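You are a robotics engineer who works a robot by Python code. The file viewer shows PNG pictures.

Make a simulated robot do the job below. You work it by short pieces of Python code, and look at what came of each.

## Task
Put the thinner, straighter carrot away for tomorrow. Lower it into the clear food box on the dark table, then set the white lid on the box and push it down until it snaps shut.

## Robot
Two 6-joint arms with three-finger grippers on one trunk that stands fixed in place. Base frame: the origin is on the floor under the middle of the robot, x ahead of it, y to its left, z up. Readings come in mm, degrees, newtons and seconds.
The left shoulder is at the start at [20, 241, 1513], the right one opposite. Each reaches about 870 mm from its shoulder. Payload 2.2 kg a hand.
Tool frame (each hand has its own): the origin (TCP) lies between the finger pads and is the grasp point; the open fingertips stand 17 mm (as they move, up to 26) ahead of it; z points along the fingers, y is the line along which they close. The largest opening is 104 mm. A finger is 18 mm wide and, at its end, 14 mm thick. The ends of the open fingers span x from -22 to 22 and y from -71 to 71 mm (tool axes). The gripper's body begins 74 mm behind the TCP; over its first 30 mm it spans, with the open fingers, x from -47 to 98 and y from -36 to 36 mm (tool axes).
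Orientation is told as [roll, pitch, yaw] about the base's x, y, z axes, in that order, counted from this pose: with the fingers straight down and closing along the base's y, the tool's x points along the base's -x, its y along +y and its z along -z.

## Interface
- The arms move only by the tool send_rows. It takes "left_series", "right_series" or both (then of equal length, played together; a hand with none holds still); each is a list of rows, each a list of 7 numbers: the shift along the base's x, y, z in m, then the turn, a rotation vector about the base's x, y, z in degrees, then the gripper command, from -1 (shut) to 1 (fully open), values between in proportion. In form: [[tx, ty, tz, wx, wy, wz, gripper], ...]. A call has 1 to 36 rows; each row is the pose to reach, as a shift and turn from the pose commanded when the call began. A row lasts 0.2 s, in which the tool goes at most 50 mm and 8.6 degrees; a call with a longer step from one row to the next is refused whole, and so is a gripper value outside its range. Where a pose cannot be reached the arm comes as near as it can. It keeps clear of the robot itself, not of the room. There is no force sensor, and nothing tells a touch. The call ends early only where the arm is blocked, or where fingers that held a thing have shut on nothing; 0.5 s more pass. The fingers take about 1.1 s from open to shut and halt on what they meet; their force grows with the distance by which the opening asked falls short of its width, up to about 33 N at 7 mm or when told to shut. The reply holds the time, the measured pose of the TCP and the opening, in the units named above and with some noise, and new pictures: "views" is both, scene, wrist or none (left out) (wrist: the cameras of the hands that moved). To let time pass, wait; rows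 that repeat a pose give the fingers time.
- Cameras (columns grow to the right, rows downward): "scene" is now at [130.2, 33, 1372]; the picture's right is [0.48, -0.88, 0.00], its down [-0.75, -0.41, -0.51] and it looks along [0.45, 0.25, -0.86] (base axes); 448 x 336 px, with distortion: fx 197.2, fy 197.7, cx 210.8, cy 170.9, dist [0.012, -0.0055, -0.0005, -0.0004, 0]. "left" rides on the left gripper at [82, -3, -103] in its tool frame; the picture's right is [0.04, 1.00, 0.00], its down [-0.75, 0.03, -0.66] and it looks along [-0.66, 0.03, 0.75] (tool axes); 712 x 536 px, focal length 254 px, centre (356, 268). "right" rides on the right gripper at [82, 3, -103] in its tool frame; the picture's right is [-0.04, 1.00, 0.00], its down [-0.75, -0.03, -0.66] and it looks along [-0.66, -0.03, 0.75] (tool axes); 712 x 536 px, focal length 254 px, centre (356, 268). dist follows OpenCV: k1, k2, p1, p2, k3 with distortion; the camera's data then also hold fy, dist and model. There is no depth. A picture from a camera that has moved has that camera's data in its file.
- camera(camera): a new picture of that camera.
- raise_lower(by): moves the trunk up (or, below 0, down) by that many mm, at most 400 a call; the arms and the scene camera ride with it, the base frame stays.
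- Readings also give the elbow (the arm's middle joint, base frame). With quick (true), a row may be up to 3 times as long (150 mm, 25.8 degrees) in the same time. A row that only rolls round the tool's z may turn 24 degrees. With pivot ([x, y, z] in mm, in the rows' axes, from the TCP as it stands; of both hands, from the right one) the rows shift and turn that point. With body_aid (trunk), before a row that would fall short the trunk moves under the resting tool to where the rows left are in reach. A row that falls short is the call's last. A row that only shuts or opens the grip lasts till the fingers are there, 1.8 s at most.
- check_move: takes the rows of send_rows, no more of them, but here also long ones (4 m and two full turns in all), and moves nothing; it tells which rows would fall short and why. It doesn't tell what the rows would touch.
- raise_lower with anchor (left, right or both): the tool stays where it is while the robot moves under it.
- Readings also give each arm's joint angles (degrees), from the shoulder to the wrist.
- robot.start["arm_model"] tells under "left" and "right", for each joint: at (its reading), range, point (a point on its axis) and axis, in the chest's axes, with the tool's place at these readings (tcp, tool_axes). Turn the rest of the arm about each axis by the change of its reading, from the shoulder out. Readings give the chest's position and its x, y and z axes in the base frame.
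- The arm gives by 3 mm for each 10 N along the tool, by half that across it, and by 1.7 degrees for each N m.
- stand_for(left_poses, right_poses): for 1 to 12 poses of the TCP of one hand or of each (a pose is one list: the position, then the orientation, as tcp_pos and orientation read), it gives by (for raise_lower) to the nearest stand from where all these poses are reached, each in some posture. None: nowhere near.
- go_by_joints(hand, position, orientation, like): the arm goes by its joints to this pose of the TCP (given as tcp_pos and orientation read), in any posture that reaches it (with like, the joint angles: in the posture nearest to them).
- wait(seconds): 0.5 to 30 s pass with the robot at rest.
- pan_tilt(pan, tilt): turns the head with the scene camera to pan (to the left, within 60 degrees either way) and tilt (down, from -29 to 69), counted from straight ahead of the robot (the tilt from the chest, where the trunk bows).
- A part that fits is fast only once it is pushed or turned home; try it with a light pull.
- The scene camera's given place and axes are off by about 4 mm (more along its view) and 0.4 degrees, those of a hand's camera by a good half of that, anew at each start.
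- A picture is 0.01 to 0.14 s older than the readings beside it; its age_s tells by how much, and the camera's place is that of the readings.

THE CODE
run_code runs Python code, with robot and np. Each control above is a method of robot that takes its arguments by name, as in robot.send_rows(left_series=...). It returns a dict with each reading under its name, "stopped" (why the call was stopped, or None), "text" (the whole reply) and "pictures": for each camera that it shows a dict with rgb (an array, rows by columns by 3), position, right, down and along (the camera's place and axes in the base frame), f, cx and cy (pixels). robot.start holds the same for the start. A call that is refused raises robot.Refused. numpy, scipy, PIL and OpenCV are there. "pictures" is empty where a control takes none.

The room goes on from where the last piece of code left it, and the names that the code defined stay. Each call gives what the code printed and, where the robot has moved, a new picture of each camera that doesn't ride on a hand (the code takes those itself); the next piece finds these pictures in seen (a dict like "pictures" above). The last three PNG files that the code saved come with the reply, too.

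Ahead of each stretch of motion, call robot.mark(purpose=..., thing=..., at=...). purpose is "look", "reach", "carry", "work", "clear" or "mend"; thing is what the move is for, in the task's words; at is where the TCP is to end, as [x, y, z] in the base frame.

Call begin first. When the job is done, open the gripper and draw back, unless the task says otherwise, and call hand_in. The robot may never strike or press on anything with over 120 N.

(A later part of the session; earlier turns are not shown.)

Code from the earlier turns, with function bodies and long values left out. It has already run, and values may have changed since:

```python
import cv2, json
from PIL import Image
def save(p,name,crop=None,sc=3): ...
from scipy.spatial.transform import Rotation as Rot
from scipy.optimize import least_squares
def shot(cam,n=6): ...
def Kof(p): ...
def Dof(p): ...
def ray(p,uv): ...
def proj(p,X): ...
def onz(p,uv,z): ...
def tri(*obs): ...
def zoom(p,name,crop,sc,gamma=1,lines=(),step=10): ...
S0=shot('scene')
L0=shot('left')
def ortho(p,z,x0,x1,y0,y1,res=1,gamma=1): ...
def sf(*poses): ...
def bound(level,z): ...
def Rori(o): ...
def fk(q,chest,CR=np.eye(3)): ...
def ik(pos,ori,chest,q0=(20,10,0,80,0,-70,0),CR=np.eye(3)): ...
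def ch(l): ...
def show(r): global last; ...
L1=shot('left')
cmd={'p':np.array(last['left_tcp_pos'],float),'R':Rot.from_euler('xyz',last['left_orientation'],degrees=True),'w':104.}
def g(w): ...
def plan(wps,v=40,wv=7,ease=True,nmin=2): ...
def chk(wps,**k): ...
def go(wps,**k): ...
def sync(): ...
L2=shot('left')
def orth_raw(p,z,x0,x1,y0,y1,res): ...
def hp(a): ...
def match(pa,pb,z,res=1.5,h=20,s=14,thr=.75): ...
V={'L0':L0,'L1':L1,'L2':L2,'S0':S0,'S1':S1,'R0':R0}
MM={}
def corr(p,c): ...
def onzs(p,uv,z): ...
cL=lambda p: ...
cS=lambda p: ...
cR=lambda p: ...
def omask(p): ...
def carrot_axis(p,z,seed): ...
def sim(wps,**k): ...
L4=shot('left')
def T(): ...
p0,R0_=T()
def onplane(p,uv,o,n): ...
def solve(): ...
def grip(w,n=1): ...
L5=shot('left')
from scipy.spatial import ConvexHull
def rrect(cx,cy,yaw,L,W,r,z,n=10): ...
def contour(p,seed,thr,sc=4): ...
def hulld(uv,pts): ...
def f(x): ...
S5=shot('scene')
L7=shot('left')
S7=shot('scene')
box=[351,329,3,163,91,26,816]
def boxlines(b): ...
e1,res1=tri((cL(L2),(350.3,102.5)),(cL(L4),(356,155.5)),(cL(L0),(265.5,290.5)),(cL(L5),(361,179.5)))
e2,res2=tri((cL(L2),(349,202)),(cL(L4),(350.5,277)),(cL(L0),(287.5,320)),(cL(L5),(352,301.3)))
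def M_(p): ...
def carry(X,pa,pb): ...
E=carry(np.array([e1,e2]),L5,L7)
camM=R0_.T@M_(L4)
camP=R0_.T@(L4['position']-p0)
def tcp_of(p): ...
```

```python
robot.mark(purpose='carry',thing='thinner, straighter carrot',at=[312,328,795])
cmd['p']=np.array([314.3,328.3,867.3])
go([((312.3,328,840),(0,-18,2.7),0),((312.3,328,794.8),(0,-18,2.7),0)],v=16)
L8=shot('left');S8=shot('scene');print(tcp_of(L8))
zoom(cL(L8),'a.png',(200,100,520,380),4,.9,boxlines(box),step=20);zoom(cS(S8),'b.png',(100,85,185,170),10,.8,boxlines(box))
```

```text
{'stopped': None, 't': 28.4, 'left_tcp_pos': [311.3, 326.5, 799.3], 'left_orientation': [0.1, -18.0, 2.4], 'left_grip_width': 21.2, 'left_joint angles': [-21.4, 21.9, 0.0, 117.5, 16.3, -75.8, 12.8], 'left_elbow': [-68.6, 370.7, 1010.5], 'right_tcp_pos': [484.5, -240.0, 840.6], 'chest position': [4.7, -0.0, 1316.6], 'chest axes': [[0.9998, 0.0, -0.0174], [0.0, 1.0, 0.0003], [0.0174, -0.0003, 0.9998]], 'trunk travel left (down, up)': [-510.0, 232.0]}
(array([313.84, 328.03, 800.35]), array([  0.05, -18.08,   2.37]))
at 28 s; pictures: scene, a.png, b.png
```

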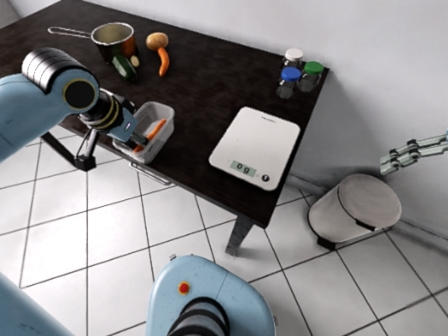

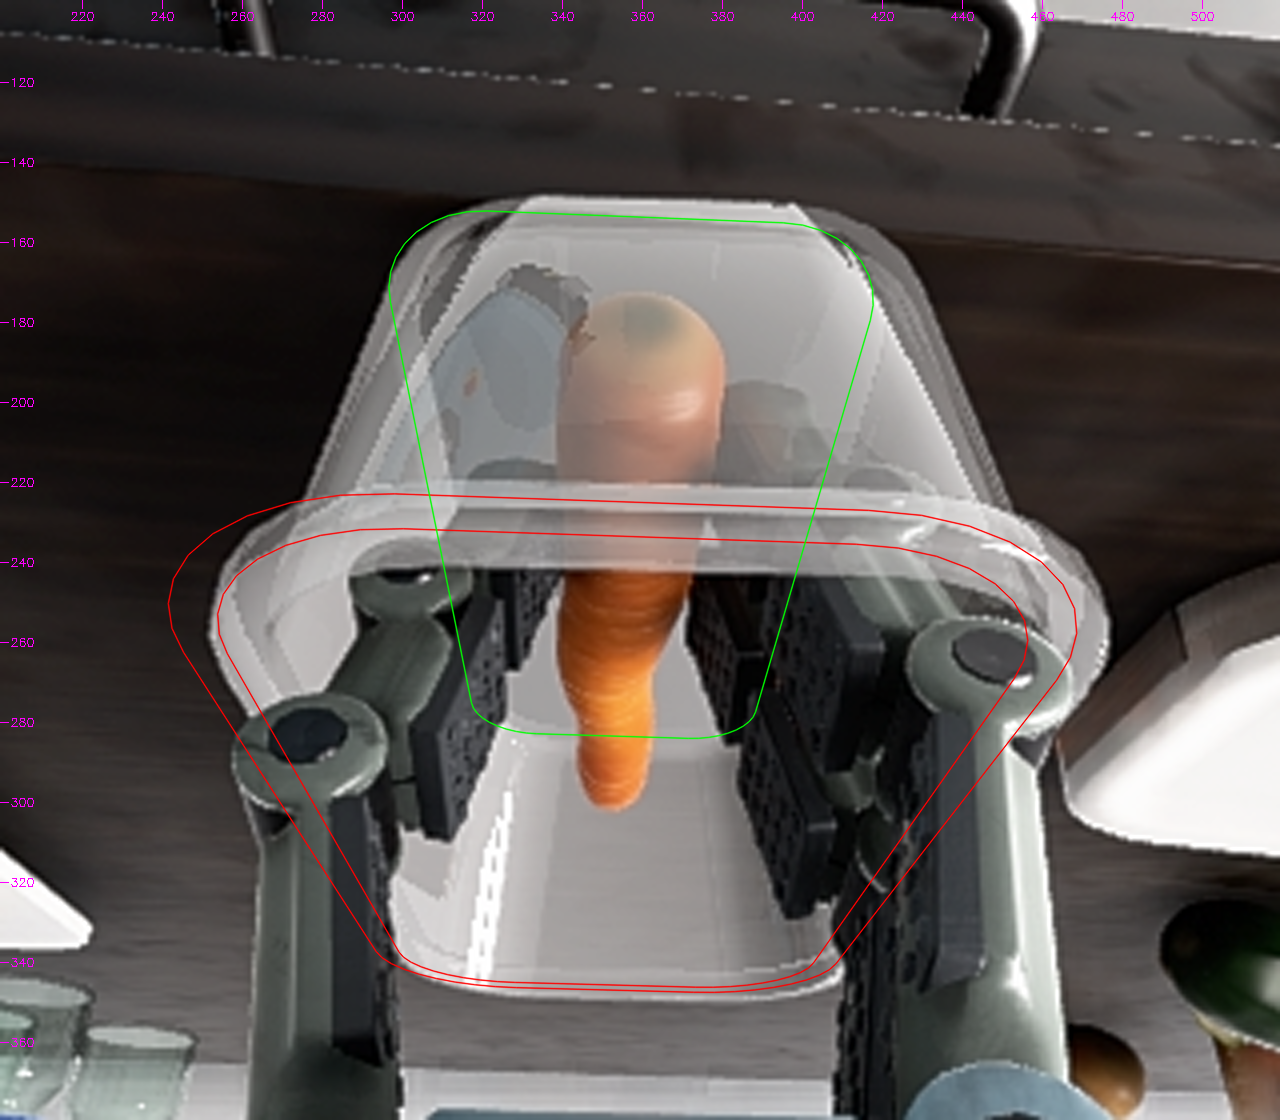

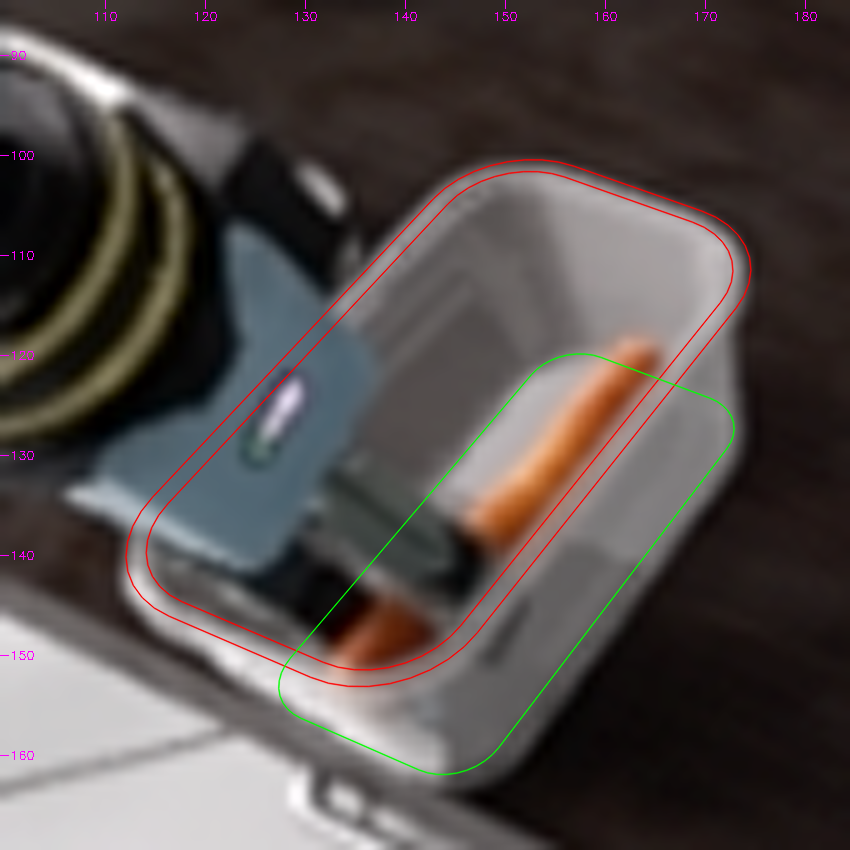

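```python
robot.mark(purpose='clear',thing='thinner, straighter carrot',at=[325,328,865])
go([((312.5,328,798.5),(0,-16.5,2.7),28.5)],nmin=3,ease=False)
L9=shot('left');S9=shot('scene');print(tcp_of(L9))
zoom(cL(L9),'a.png',(200,100,520,380),4,.9,boxlines(box),step=20);zoom(cS(S9),'b.png',(100,85,185,170),10,.8,boxlines(box))
```

```text
{'stopped': None, 't': 29.4, 'left_tcp_pos': [312.1, 327.9, 799.5], 'left_orientation': [0.2, -16.8, 2.3], 'left_grip_width': 25.9, 'left_joint angles': [-20.7, 21.6, 0.0, 117.3, 16.2, -77.5, 12.3], 'left_elbow': [-68.2, 367.5, 1008.4], 'right_tcp_pos': [484.8, -239.8, 840.8], 'chest position': [5.1, 0.4, 1316.5], 'chest axes': [[0.9998, 0.0, -0.0178], [0.0, 1.0, 0.0], [0.0178, 0.0, 0.9998]], 'trunk travel left (down, up)': [-510.0, 232.0]}
(array([312.42, 327.54, 799.21]), array([  0.24, -16.81,   2.24]))
at 29 s; pictures: scene, a.png, b.png
```

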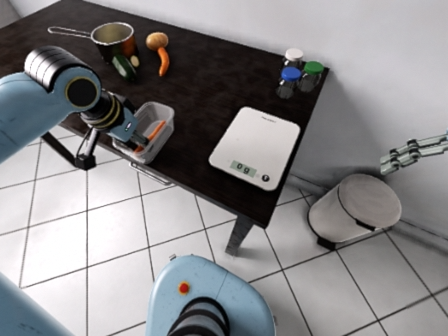

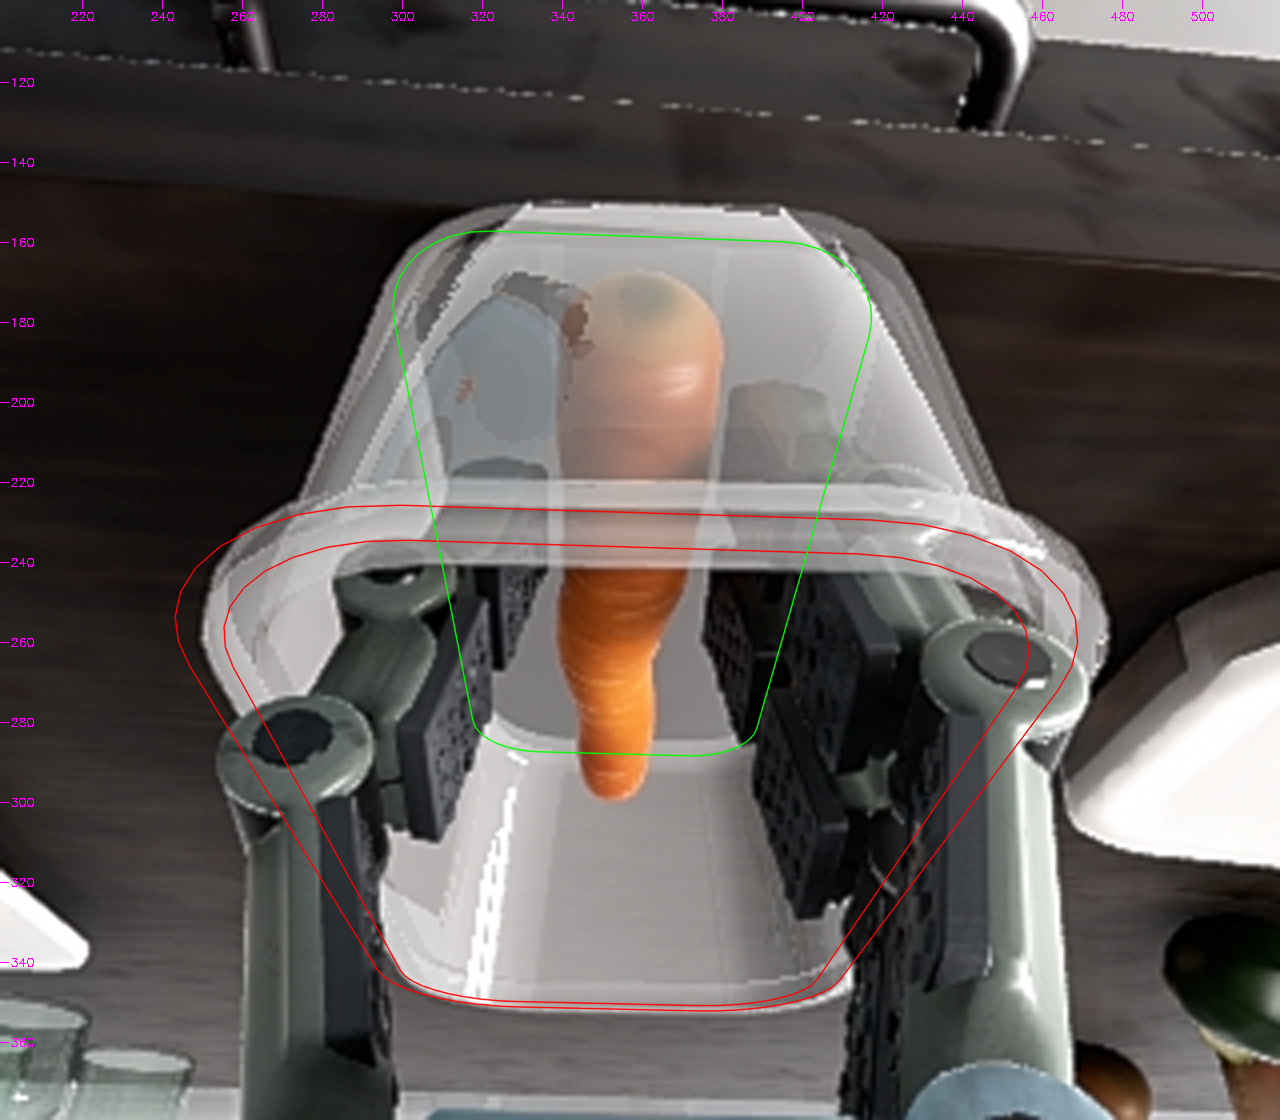

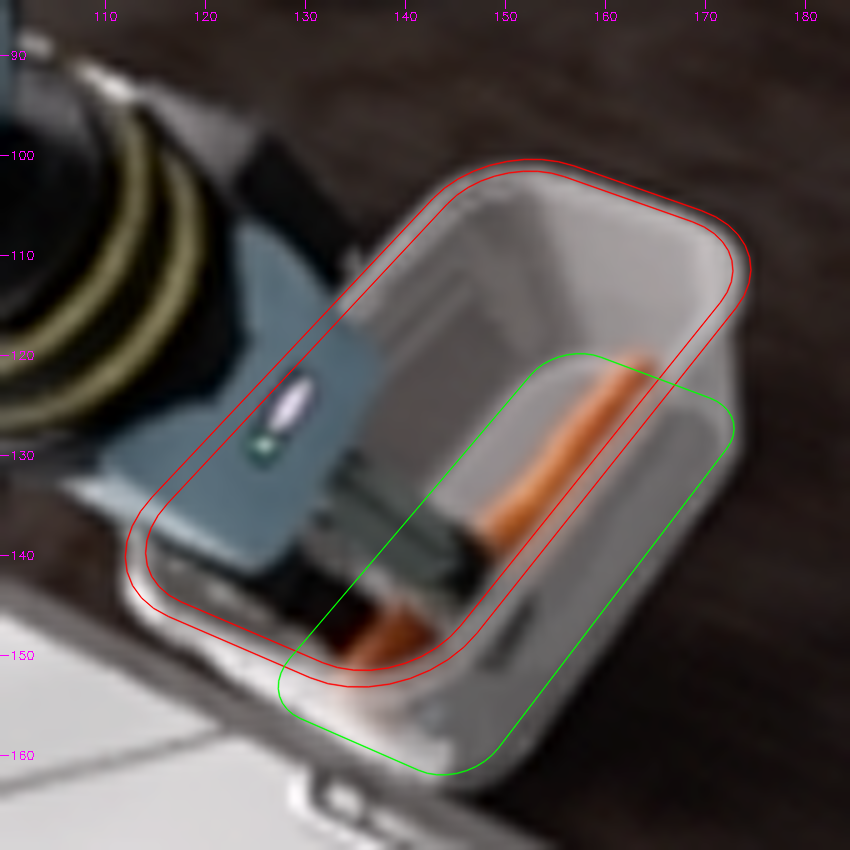

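```python
robot.mark(purpose='clear',thing='thinner, straighter carrot',at=[335,338,880])
wps=[((313.5,327.8,815),(0,-16,2.3),28.5),((318,328,850),(0,-10,2.3),30),((335,338,880),(0,0,5),70)]
chk(wps,v=20,wv=5)
go(wps,v=20,wv=5)
L10=shot('left');S10=shot('scene');print(tcp_of(L10))
zoom(cL(L10),'a.png',(200,20,520,300),4,.9,boxlines(box),step=20);zoom(cS(S10),'b.png',(100,85,185,170),10,.8,boxlines(box));save(L10,'c.png',sc=2)
```

```text
7 every row is in reach
{'stopped': None, 't': 31.3, 'left_tcp_pos': [332.9, 338.4, 881.6], 'left_orientation': [0.0, 0.2, 4.9], 'left_grip_width': 42.2, 'left_joint angles': [-3.2, 25.8, 0.0, 117.8, 27.7, -110.8, 17.4], 'left_elbow': [33.0, 389.9, 1007.6], 'right_tcp_pos': [484.9, -239.6, 840.6], 'chest position': [5.0, 0.2, 1317.5], 'chest axes': [[0.9998, 0.0, -0.0179], [0.0, 1.0, -0.0001], [0.0179, 0.0001, 0.9998]], 'trunk travel left (down, up)': [-510.0, 232.0]}
(array([334.64, 338.59, 880.88]), array([-0.06,  0.23,  4.84]))
at 32 s; pictures: scene, a.png, b.png, c.png
```

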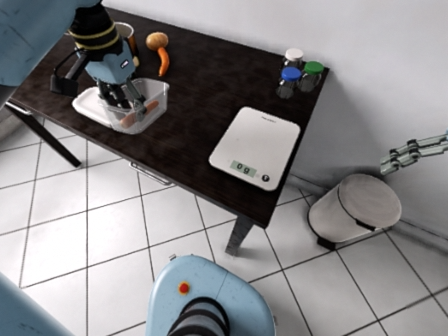

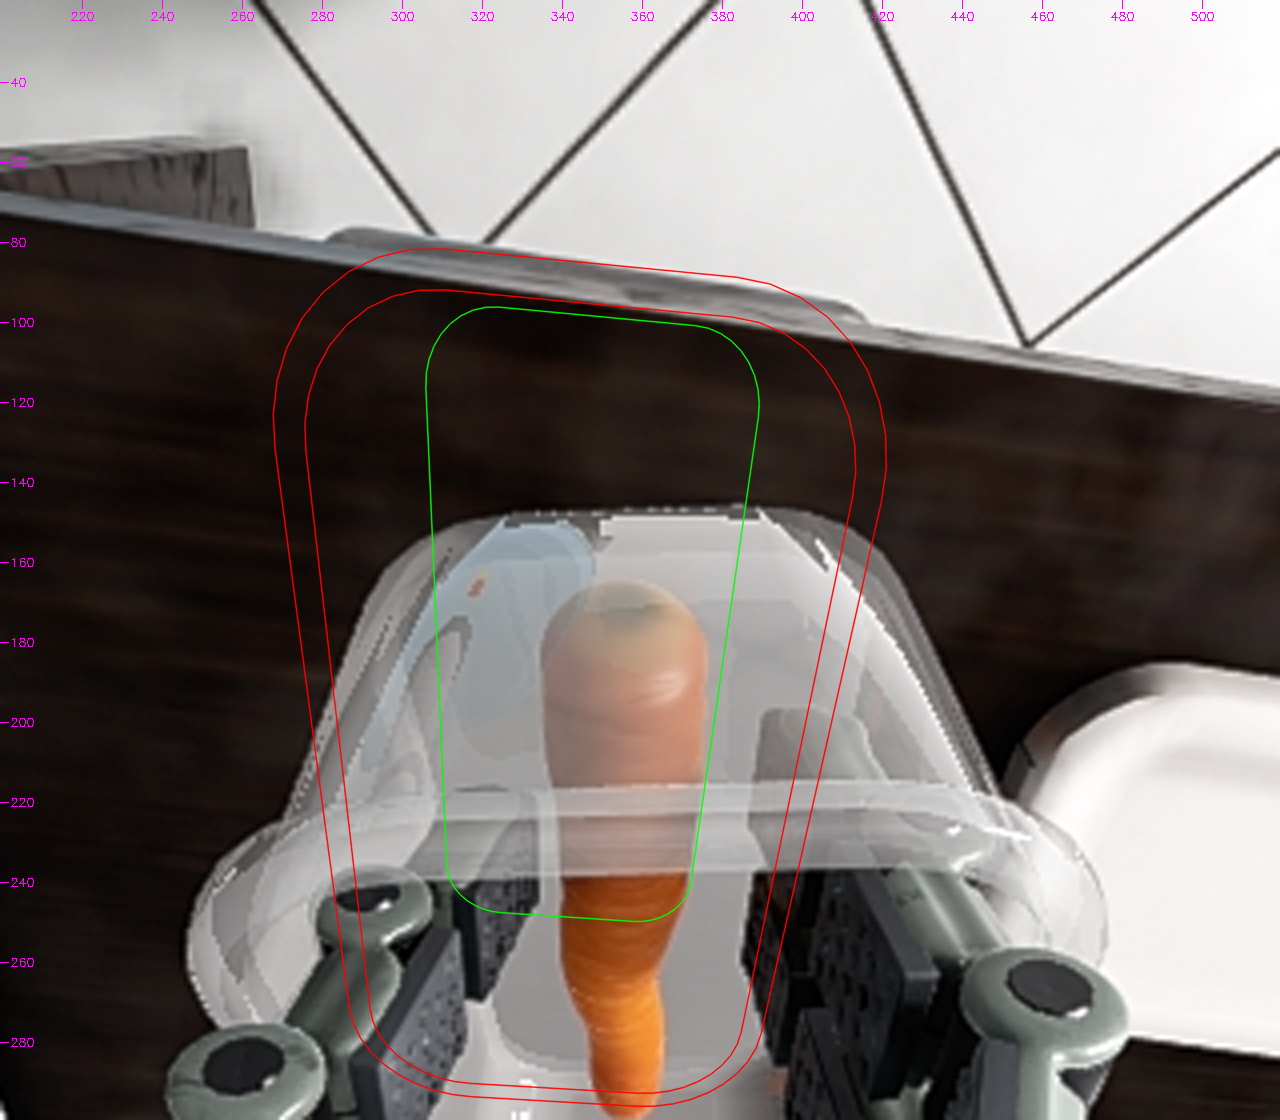

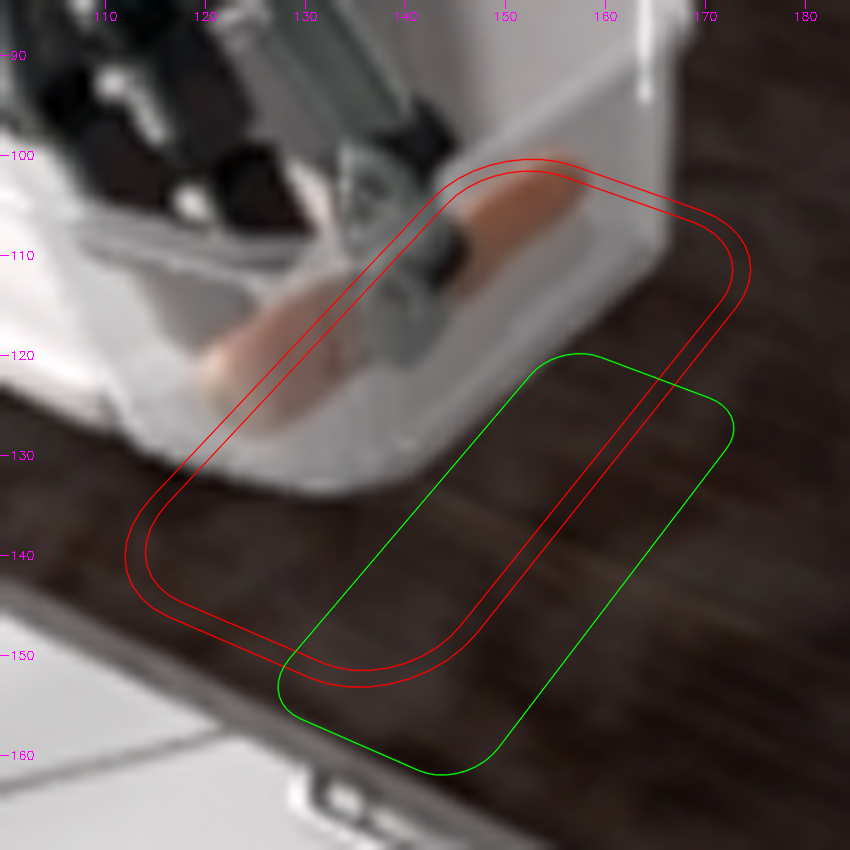

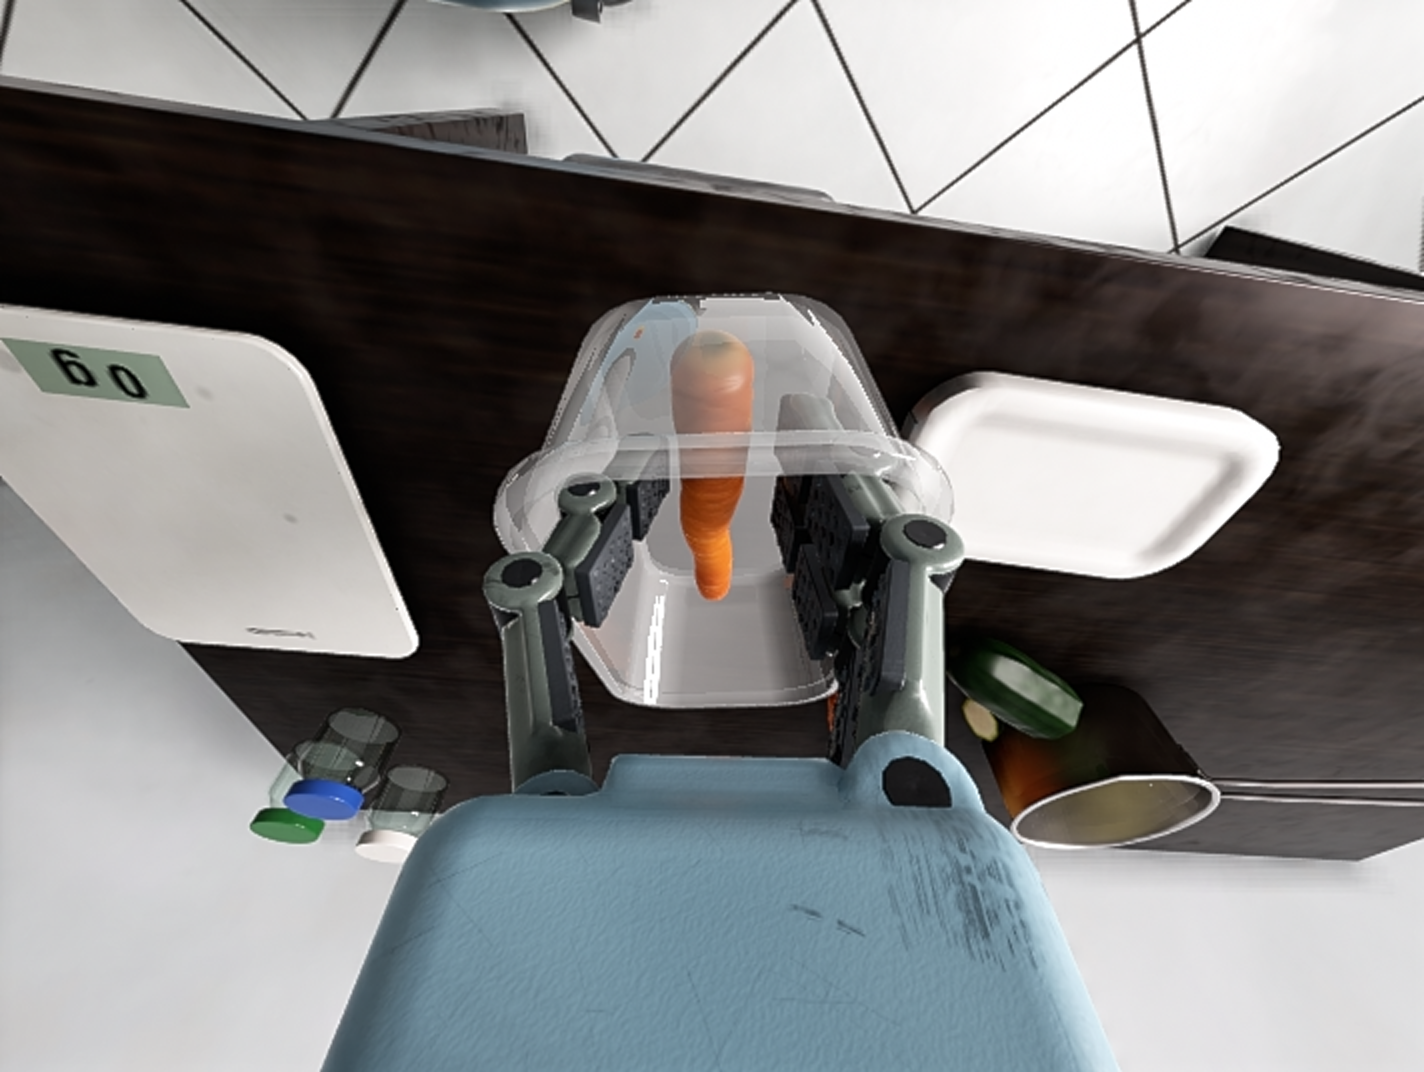

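```python
from scipy.ndimage import map_coordinates
ZT=757.
def boxmodel(dm):
    L,W,r,H,tb,rb=dm
    return np.vstack([rrect(0,0,0,L,W,r,H),rrect(0,0,0,L,W,r,H-3),rrect(0,0,0,L-2*tb,W-2*tb,rb,3),rrect(0,0,0,L-2*tb-5,W-2*tb-5,rb-2.5,0)])
def place(M,ps): return Rot.from_euler('xyz',ps[3:],degrees=True).apply(M)+ps[:3]
def edges(p,M,rng=6,step=3,dark=62,jump=30,mask=None):
    uv=proj(p,M);h=ConvexHull(uv);pts=uv[h.vertices];pts=np.vstack([pts,pts[:1]])
    gr=cv2.cvtColor(p['rgb'],cv2.COLOR_RGB2GRAY).astype(float);out=[]
    seg=np.diff(pts,axis=0);ln=np.linalg.norm(seg,axis=1);cs=np.r_[0,np.cumsum(ln)]
    for s_ in np.arange(0,cs[-1],step):
        i=np.searchsorted(cs,s_,'right')-1;t=seg[i]/ln[i];q=pts[i]+t*(s_-cs[i]);n=np.array([t[1],-t[0]])
        if mask is not None and mask(q): continue
        ts=np.arange(rng,-rng,-.25);Q=q+np.outer(ts,n);v=map_coordinates(gr,[Q[:,1],Q[:,0]],order=1,cval=255)
        b=v[:4].mean()
        if b>dark: continue
        k=np.argmax(v>b+jump)
        if k==0 or k>len(v)-7: continue
        hi=v[k:k+8].max();k2=np.argmax(v>(b+hi)/2);out.append(Q[k2]+.125*n)
    return np.array(out).reshape(-1,2)
def draw(p,M,e,name,crop,sc):
    im=cv2.resize((255*(p['rgb'][crop[1]:crop[3],crop[0]:crop[2]]/255.)**.8).astype(np.uint8),None,fx=sc,fy=sc,interpolation=cv2.INTER_CUBIC)
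    uv=proj(p,M);uv=(uv[ConvexHull(uv).vertices]-crop[:2]+.5)*sc-.5
    cv2.polylines(im,[(uv*16).astype(np.int32)],True,(255,0,0),1,cv2.LINE_AA,4)
    for q in (e-crop[:2]+.5)*sc-.5: cv2.circle(im,tuple(int(round(x)) for x in q),2,(0,255,0),-1)
    Image.fromarray(im).save(name)
x=np.array([351.5,329.7,2.7,163,91,26,59,9,18.])
views=[cL(L0),cL(L1),cL(L7),cS(S0),cS(S5)];masks=[None,None,lambda q:q[1]>205 and abs(q[0]-352)>25,None,None]
for it in range(3):
    mk=lambda x:place(boxmodel(x[3:]),np.array([x[0],x[1],ZT,0,0,x[2]]))
    Es=[edges(p,mk(x),rng=4,mask=m) for p,m in zip(views,masks)]
    r=least_squares(lambda x:np.concatenate([hulld(proj(p,mk(x)),e) for p,e in zip(views,Es)]),x,loss='soft_l1',f_scale=.5);x=r.x
print(x,np.median(abs(r.fun)),[len(e) for e in Es]);BD=x[3:];BM=boxmodel(BD);box0=x[:3].copy()
def fitpose(M,ps,views,masks,free=range(6),rngs=(8,5,4)):
    ps=np.array(ps,float);free=list(free)
    for rng in rngs:
        Es=[edges(p,place(M,ps),rng=rng if p['f']>200 else min(rng,4),mask=m,step=3 if p['f']>200 else 2) for p,m in zip(views,masks)]
        def f(y):
            q=ps.copy();q[free]=y;return np.concatenate([hulld(proj(p,place(M,q)),e) for p,e in zip(views,Es)])
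        r=least_squares(f,ps[free],loss='cauchy',f_scale=.7);ps[free]=r.x
    print(ps,np.median(abs(r.fun)),[len(e) for e in Es]);return ps,Es
ps9,E9=fitpose(BM,[349,330,ZT,0,0,1],[cL(L9),cS(S9)],[lambda q:q[1]>262 and abs(q[0]-352)>45,lambda q:q[0]<140 and q[1]<145])
Rr=M_(L10)@M_(L9).T
ps=np.r_[carry(ps9[:3],L9,L10),(Rot.from_matrix(Rr)*Rot.from_euler('xyz',ps9[3:],degrees=True)).as_euler('xyz',degrees=True)];print(ps)
ps10,E10=fitpose(BM,ps,[cL(L10),cS(S10)],[lambda q:(q[1]>272 and not 295<q[0]<408) or (q[0]>445 and q[1]>205),lambda q:q[0]<140 and q[1]<125])
draw(cL(L10),place(BM,ps10),E10[0],'a.png',(220,120,500,380),4);draw(cS(S10),place(BM,ps10),E10[1],'b.png',(90,60,185,150),10)
```

```text
[350.57 330.17   3.34 160.96  89.58  25.38  61.12   9.34  20.87] 0.369927745558158 [95, 159, 110, 37, 45]
[348.11 330.88 756.88  -0.71   1.33   2.53] 0.5867364356065536 [91, 52]
[356.25 342.09 829.92  -0.93  18.37   5.05]
[355.95 343.15 829.35  -0.44  16.62   9.11] 0.36307252675807433 [124, 61]
at 32 s; pictures: a.png, b.png
```

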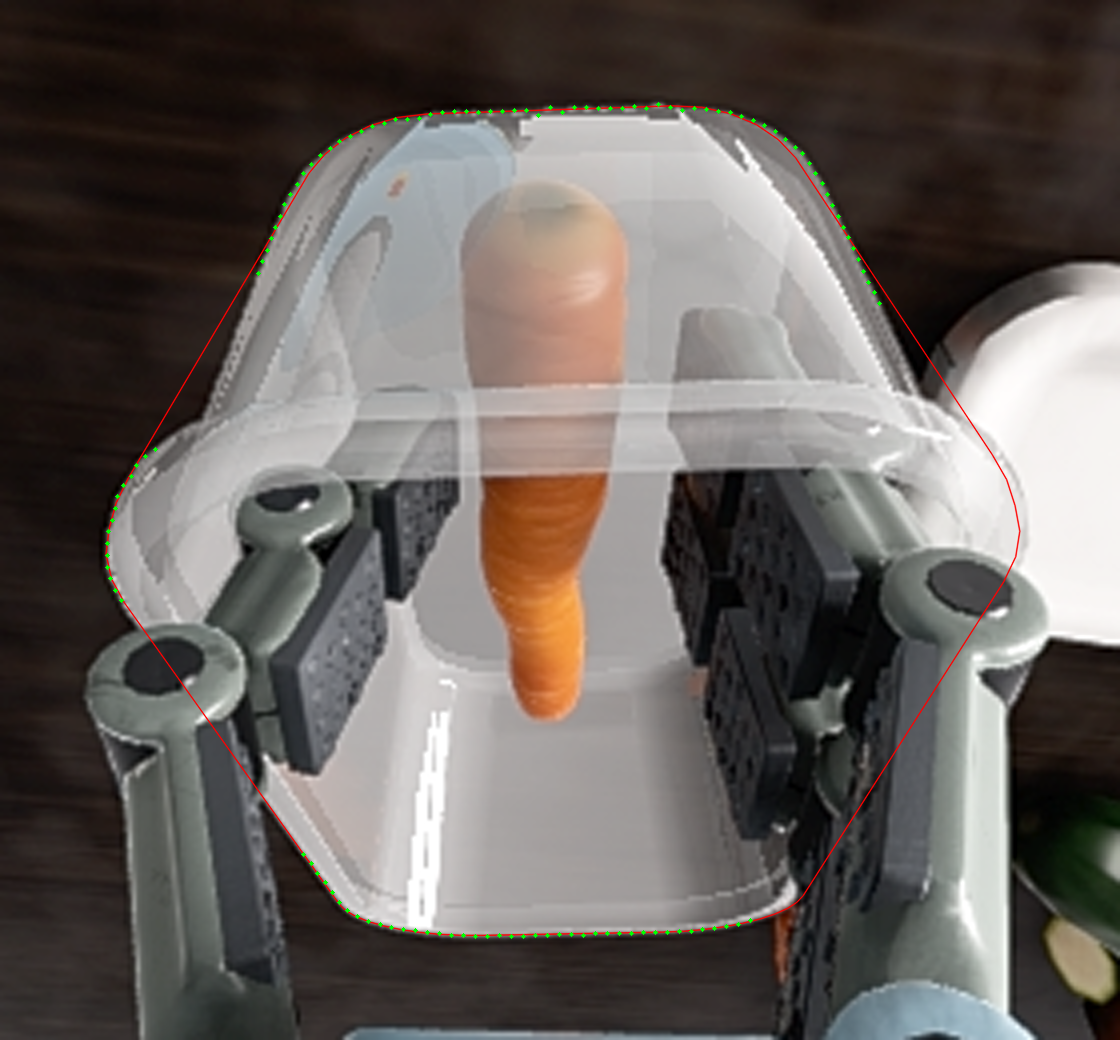

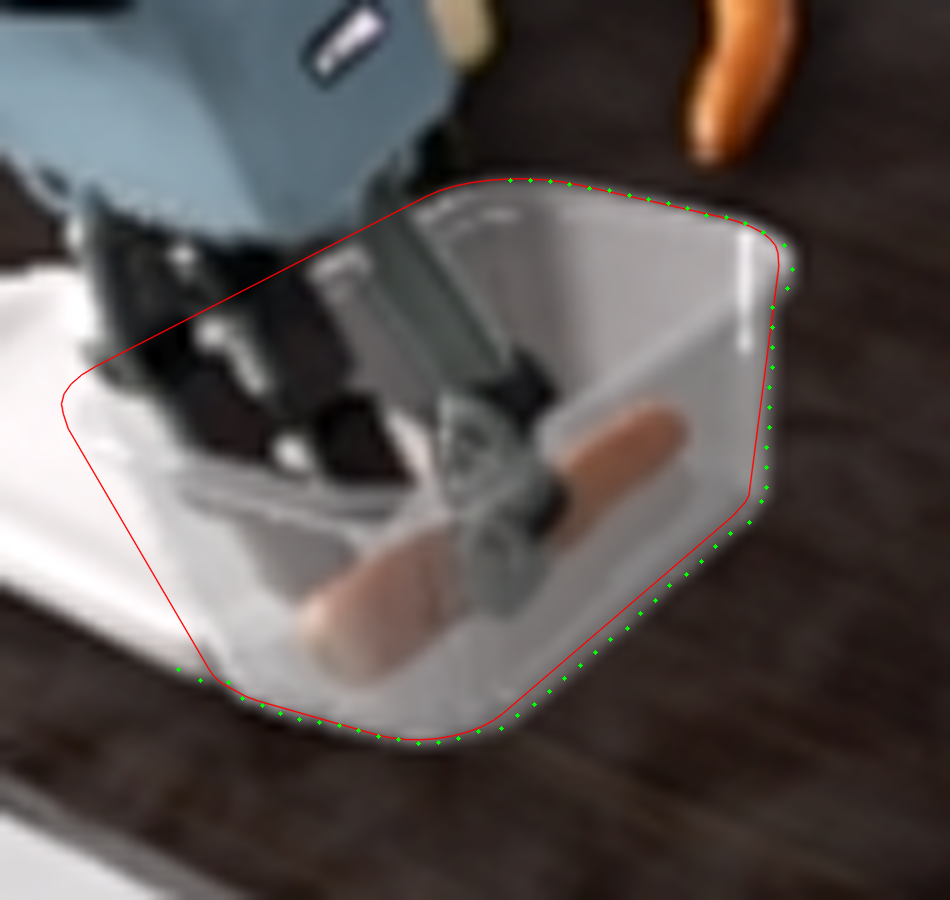

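```python
tp,to=tcp_of(L10);cmd['p']=tp.copy();cmd['R']=Rot.from_euler('xyz',to,degrees=True)
tgt=np.array([360,330,757.3,-.3,.5,3.])
dR=Rot.from_euler('xyz',tgt[3:],degrees=True)*Rot.from_euler('xyz',ps10[3:],degrees=True).inv()
hp_=tgt[:3]+dR.apply(tp-ps10[:3]);hR=dR*cmd['R'];print(hp_,hR.as_euler('xyz',degrees=True))
robot.mark(purpose='mend',thing='clear food box',at=hp_.tolist())
go([(hp_+[0,0,22],hR,70),(hp_,hR,70)],v=15,wv=4)
L11=shot('left');S11=shot('scene');print(tcp_of(L11))
ps11,E11=fitpose(BM,tgt,[cL(L11),cS(S11)],[lambda q:(q[1]>272 and not 295<q[0]<408),lambda q:q[0]<140 and q[1]<145])
draw(cL(L11),place(BM,ps11),E11[0],'a.png',(220,120,500,380),4);draw(cS(S11),place(BM,ps11),E11[1],'b.png',(100,85,185,170),10)
```

```text
[324.89 326.93 800.75] [  1.32 -15.84  -1.48]
{'stopped': None, 't': 34.1, 'left_tcp_pos': [322.8, 325.4, 799.9], 'left_orientation': [1.4, -15.7, -1.3], 'left_grip_width': 42.7, 'left_joint angles': [-18.0, 20.5, 0.0, 116.0, 16.0, -79.8, 7.8], 'left_elbow': [-51.7, 362.2, 1001.5], 'right_tcp_pos': [484.8, -239.8, 840.7], 'chest position': [4.8, 0.1, 1317.5], 'chest axes': [[0.9998, 0.0, -0.0178], [0.0, 1.0, -0.0001], [0.0178, 0.0001, 0.9998]], 'trunk travel left (down, up)': [-510.0, 232.0]}
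(array([323.67, 326.01, 800.93]), array([  1.2 , -15.96,  -1.43]))
[358.23 327.64 758.38  -1.16   0.37   1.47] 0.6534544989585207 [98, 64]
at 34 s; pictures: scene, a.png, b.png
```

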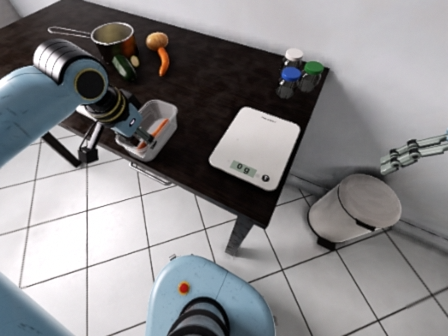

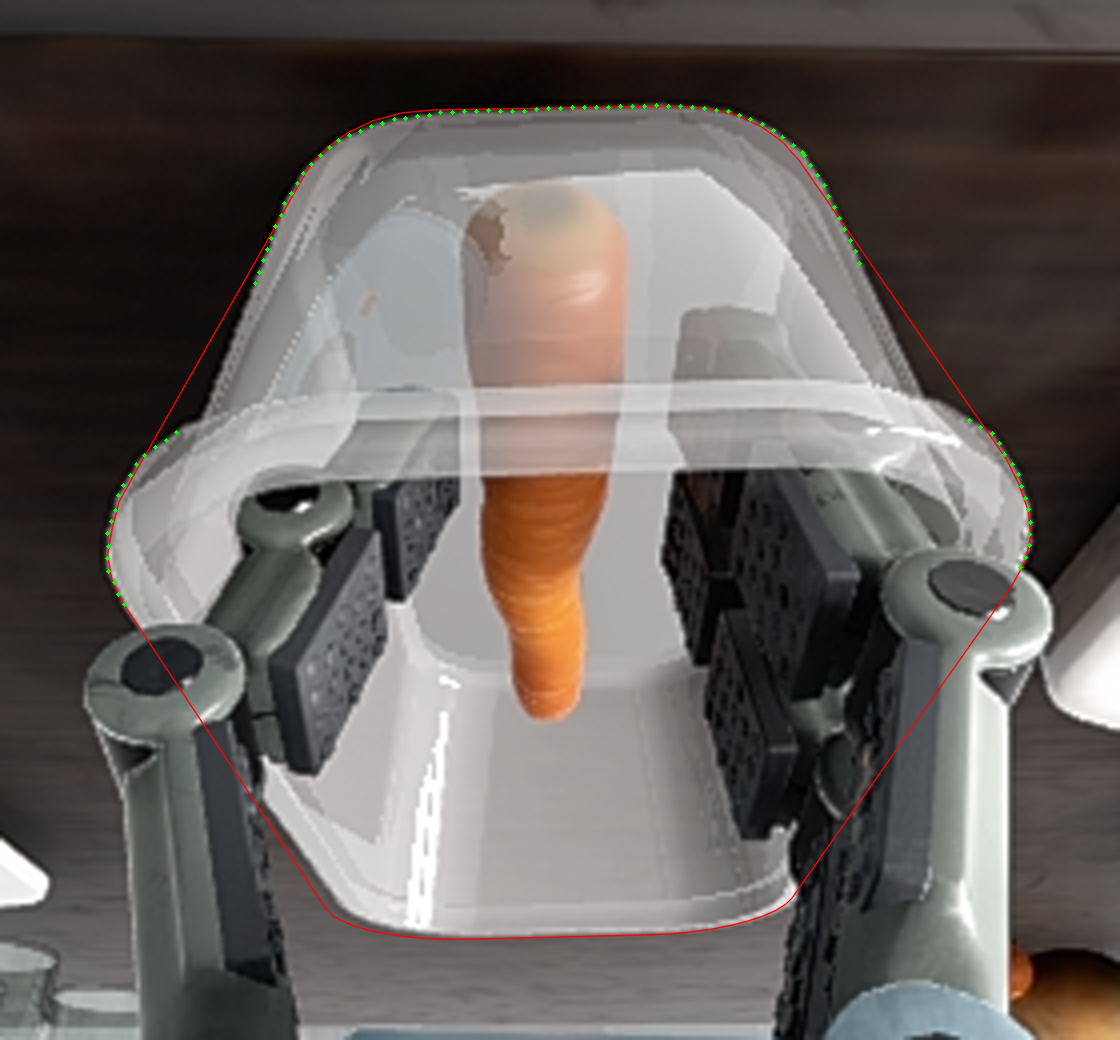

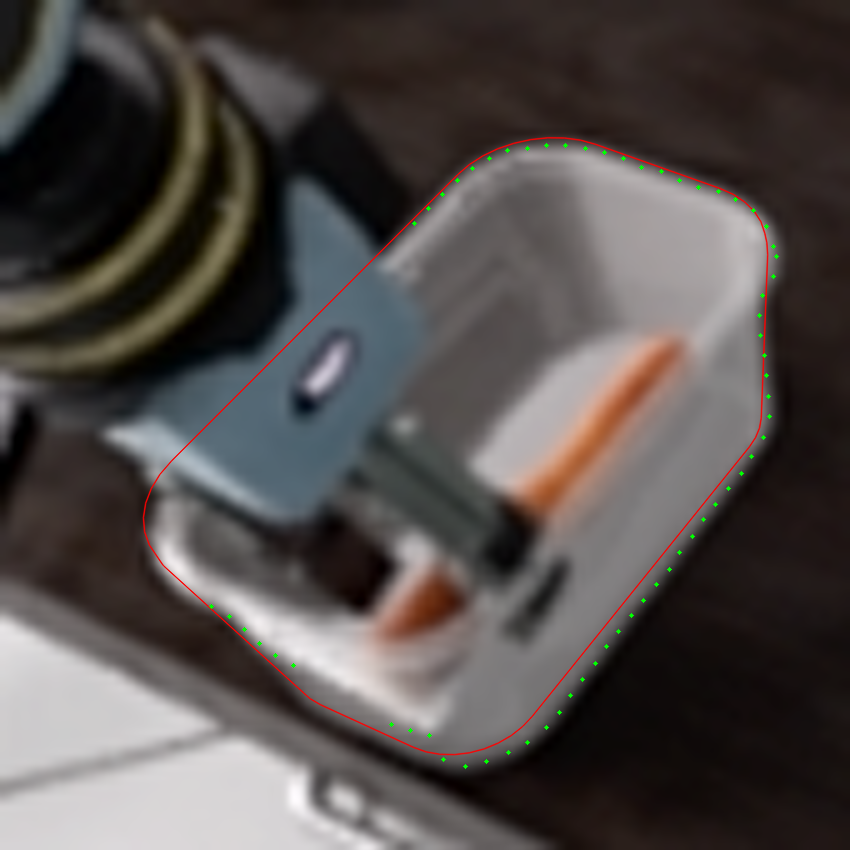

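```python
robot.mark(purpose='mend',thing='clear food box',at=[324,326,801])
grip(27)
L12=shot('left');S12=shot('scene');print(tcp_of(L12))
ps12,E12=fitpose(BM,ps11,[cL(L12),cS(S12)],[lambda q:(q[1]>272 and not 295<q[0]<408),lambda q:q[0]<140 and q[1]<145])
zoom(L12,'a.png',(220,120,500,380),4,.8,step=20)
```

```text
{'stopped': None, 't': 39.5, 'left_tcp_pos': [323.9, 326.2, 800.5], 'left_orientation': [1.4, -15.7, -1.3], 'left_grip_width': 24.8, 'left_joint angles': [-17.9, 20.5, 0.0, 116.0, 16.1, -79.9, 7.8], 'left_elbow': [-47.4, 362.6, 999.9], 'right_tcp_pos': [484.8, -239.8, 840.7], 'chest position': [4.8, 0.1, 1317.5], 'chest axes': [[0.9998, 0.0, -0.0178], [0.0, 1.0, -0.0001], [0.0178, 0.0001, 0.9998]], 'trunk travel left (down, up)': [-510.0, 232.0]}
(array([325.48, 325.39, 801.74]), array([  1.3 , -15.89,  -1.32]))
[359.84 328.23 755.92   0.92   1.87   2.87] 0.4207577113938257 [98, 67]
at 40 s; pictures: scene, a.png
```

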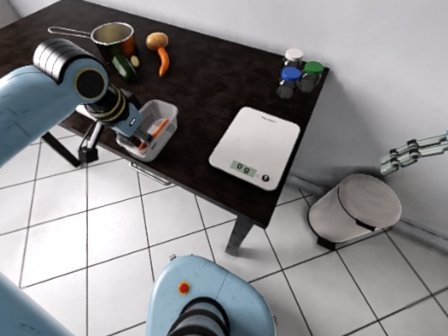

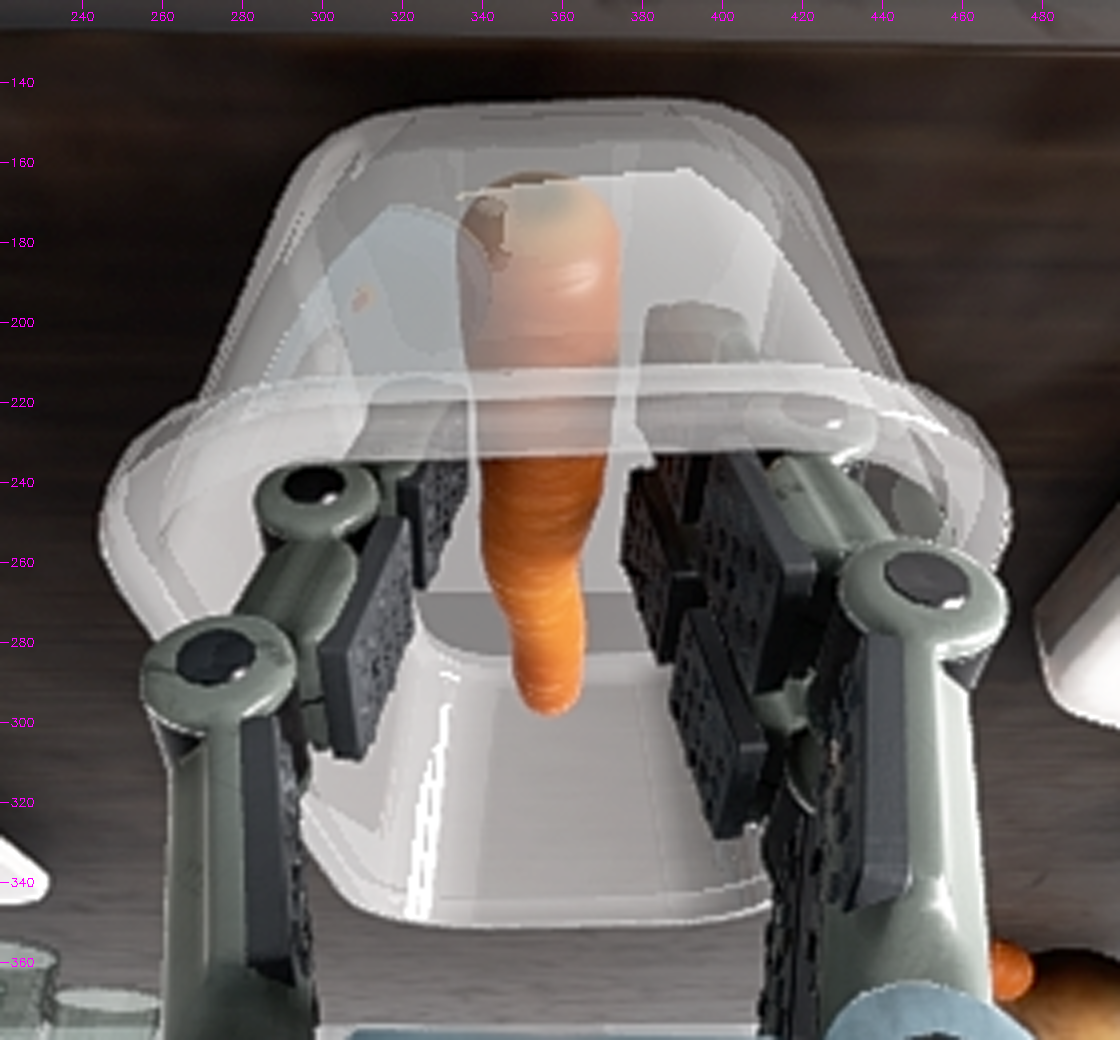

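```python
robot.mark(purpose='mend',thing='clear food box',at=[327,327,821])
go([(cmd['p']+[2,0,20],cmd['R'],27)],v=10)
L13=shot('left');S13=shot('scene');print(tcp_of(L13))
draw(cL(L13),place(BM,ps12),np.zeros((0,2)),'a.png',(220,90,500,380),3);draw(cS(S13),place(BM,ps12),np.zeros((0,2)),'b.png',(100,85,185,170),8)
```

```text
{'stopped': None, 't': 40.8, 'left_tcp_pos': [327.6, 324.7, 820.3], 'left_orientation': [1.4, -15.6, -1.3], 'left_grip_width': 25.3, 'left_joint angles': [-17.1, 21.8, 0.0, 118.9, 17.2, -83.4, 9.2], 'left_elbow': [-46.8, 368.1, 1003.8], 'right_tcp_pos': [484.9, -239.9, 840.7], 'chest position': [4.9, -0.0, 1317.5], 'chest axes': [[0.9998, 0.0, -0.0179], [0.0, 1.0, 0.0], [0.0179, 0.0, 0.9998]], 'trunk travel left (down, up)': [-510.0, 232.0]}
(array([327.05, 325.47, 821.72]), array([  1.27, -15.89,  -1.36]))
at 41 s; pictures: scene, a.png, b.png
```

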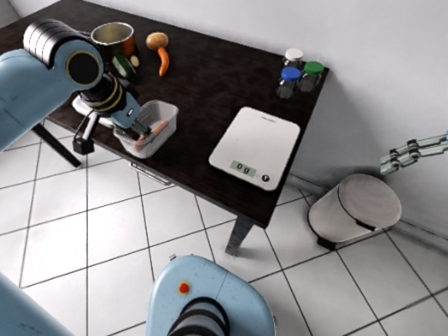

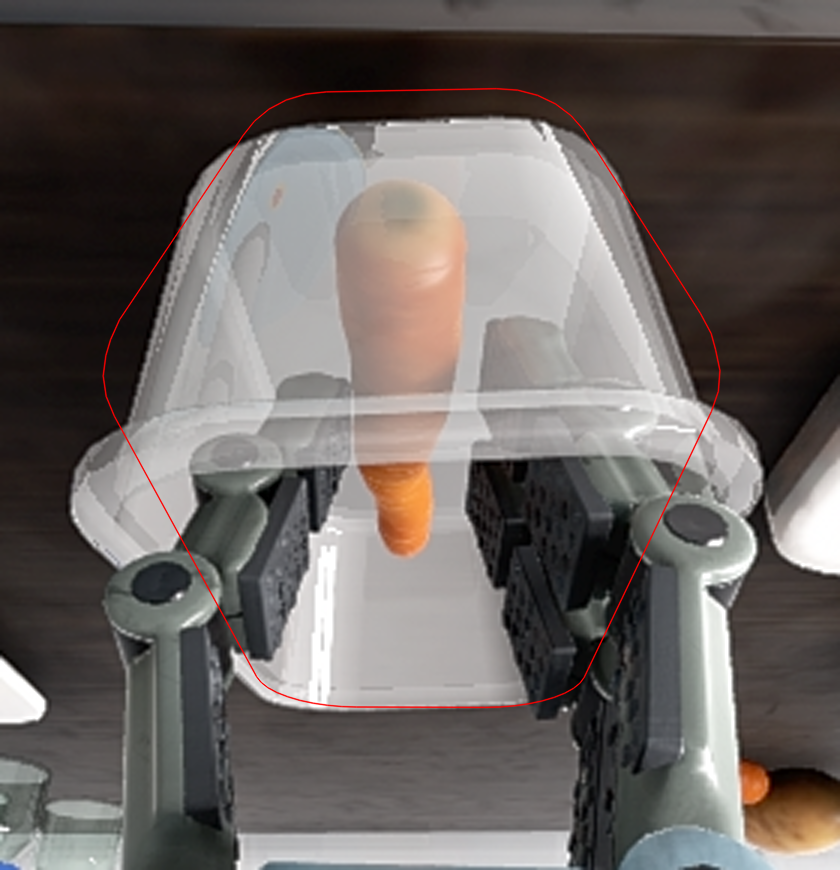

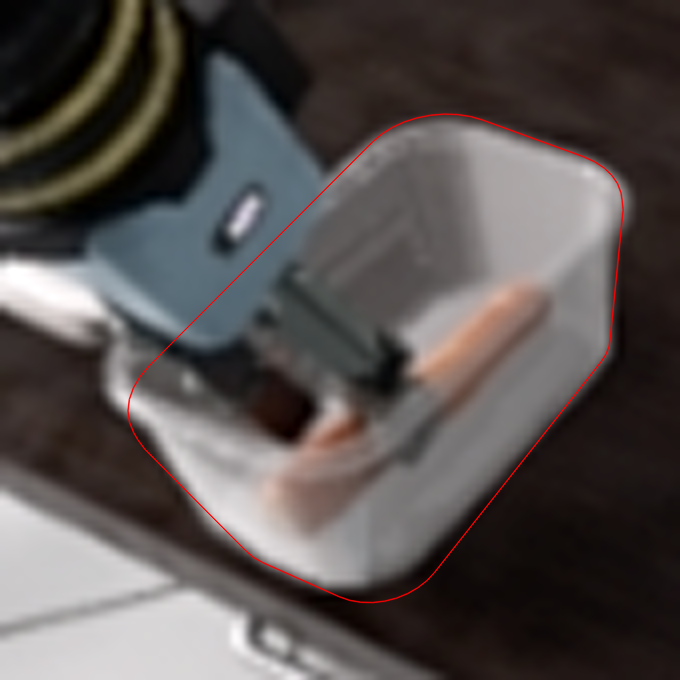

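```python
mk_=[lambda q:(q[1]>272 and not 295<q[0]<405),lambda q:q[0]<140 and q[1]<128]
ps13,E13=fitpose(BM,[351,327,767,.5,10,3],[cL(L13),cS(S13)],mk_,rngs=(12,8,5,4))
draw(cL(L13),place(BM,ps13),E13[0],'a.png',(230,110,490,350),5);draw(cS(S13),place(BM,ps13),E13[1],'b.png',(100,85,185,170),10)
def inhand(ps,L):
    tp,to=tcp_of(L);R=Rori(to);return R.T@(ps[:3]-tp),R.T@Rot.from_euler('xyz',ps[3:],degrees=True).as_matrix()
for ps,L in ((ps9,L9),(ps10,L10),(ps11,L11),(ps12,L12),(ps13,L13)):
    t_,R_=inhand(ps,L)
    print(t_,[ (R_@np.array(v)+t_).round(1).tolist() for v in ((-80,0,61),(-55,0,61),(-30,0,61),(-68,0,12),(-35,0,12))])
R13=shot('right');save(R13,'c.png',sc=2)
```

```text
[350.89 325.88 769.27  -1.08  10.27   2.25] 0.5758089111312472 [134, 76]
[-22.03   1.74  50.88] [[35.0, 2.4, -32.0], [11.2, 2.5, -24.2], [-12.5, 2.6, -16.4], [38.9, 1.7, 18.3], [7.5, 1.8, 28.6]]
[-21.83   2.8   51.44] [[37.6, -1.2, -29.7], [13.7, 0.6, -22.6], [-10.3, 2.4, -15.5], [39.9, -1.7, 20.7], [8.3, 0.6, 30.1]]
[-21.47   1.43  50.44] [[38.1, 0.3, -30.6], [14.2, 1.5, -23.6], [-9.8, 2.6, -16.5], [40.3, -1.1, 19.8], [8.7, 0.4, 29.1]]
[-20.43   2.42  53.52] [[36.9, -2.4, -29.0], [13.1, -0.7, -21.4], [-10.6, 0.9, -13.7], [40.5, -2.0, 21.3], [9.1, 0.2, 31.4]]
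[-8.56 -0.29 56.98] [[36.3, -1.4, -33.1], [13.9, -0.1, -22.0], [-8.5, 1.2, -11.0], [47.1, -3.2, 16.2], [17.5, -1.5, 30.8]]
at 41 s; pictures: a.png, b.png, c.png
```

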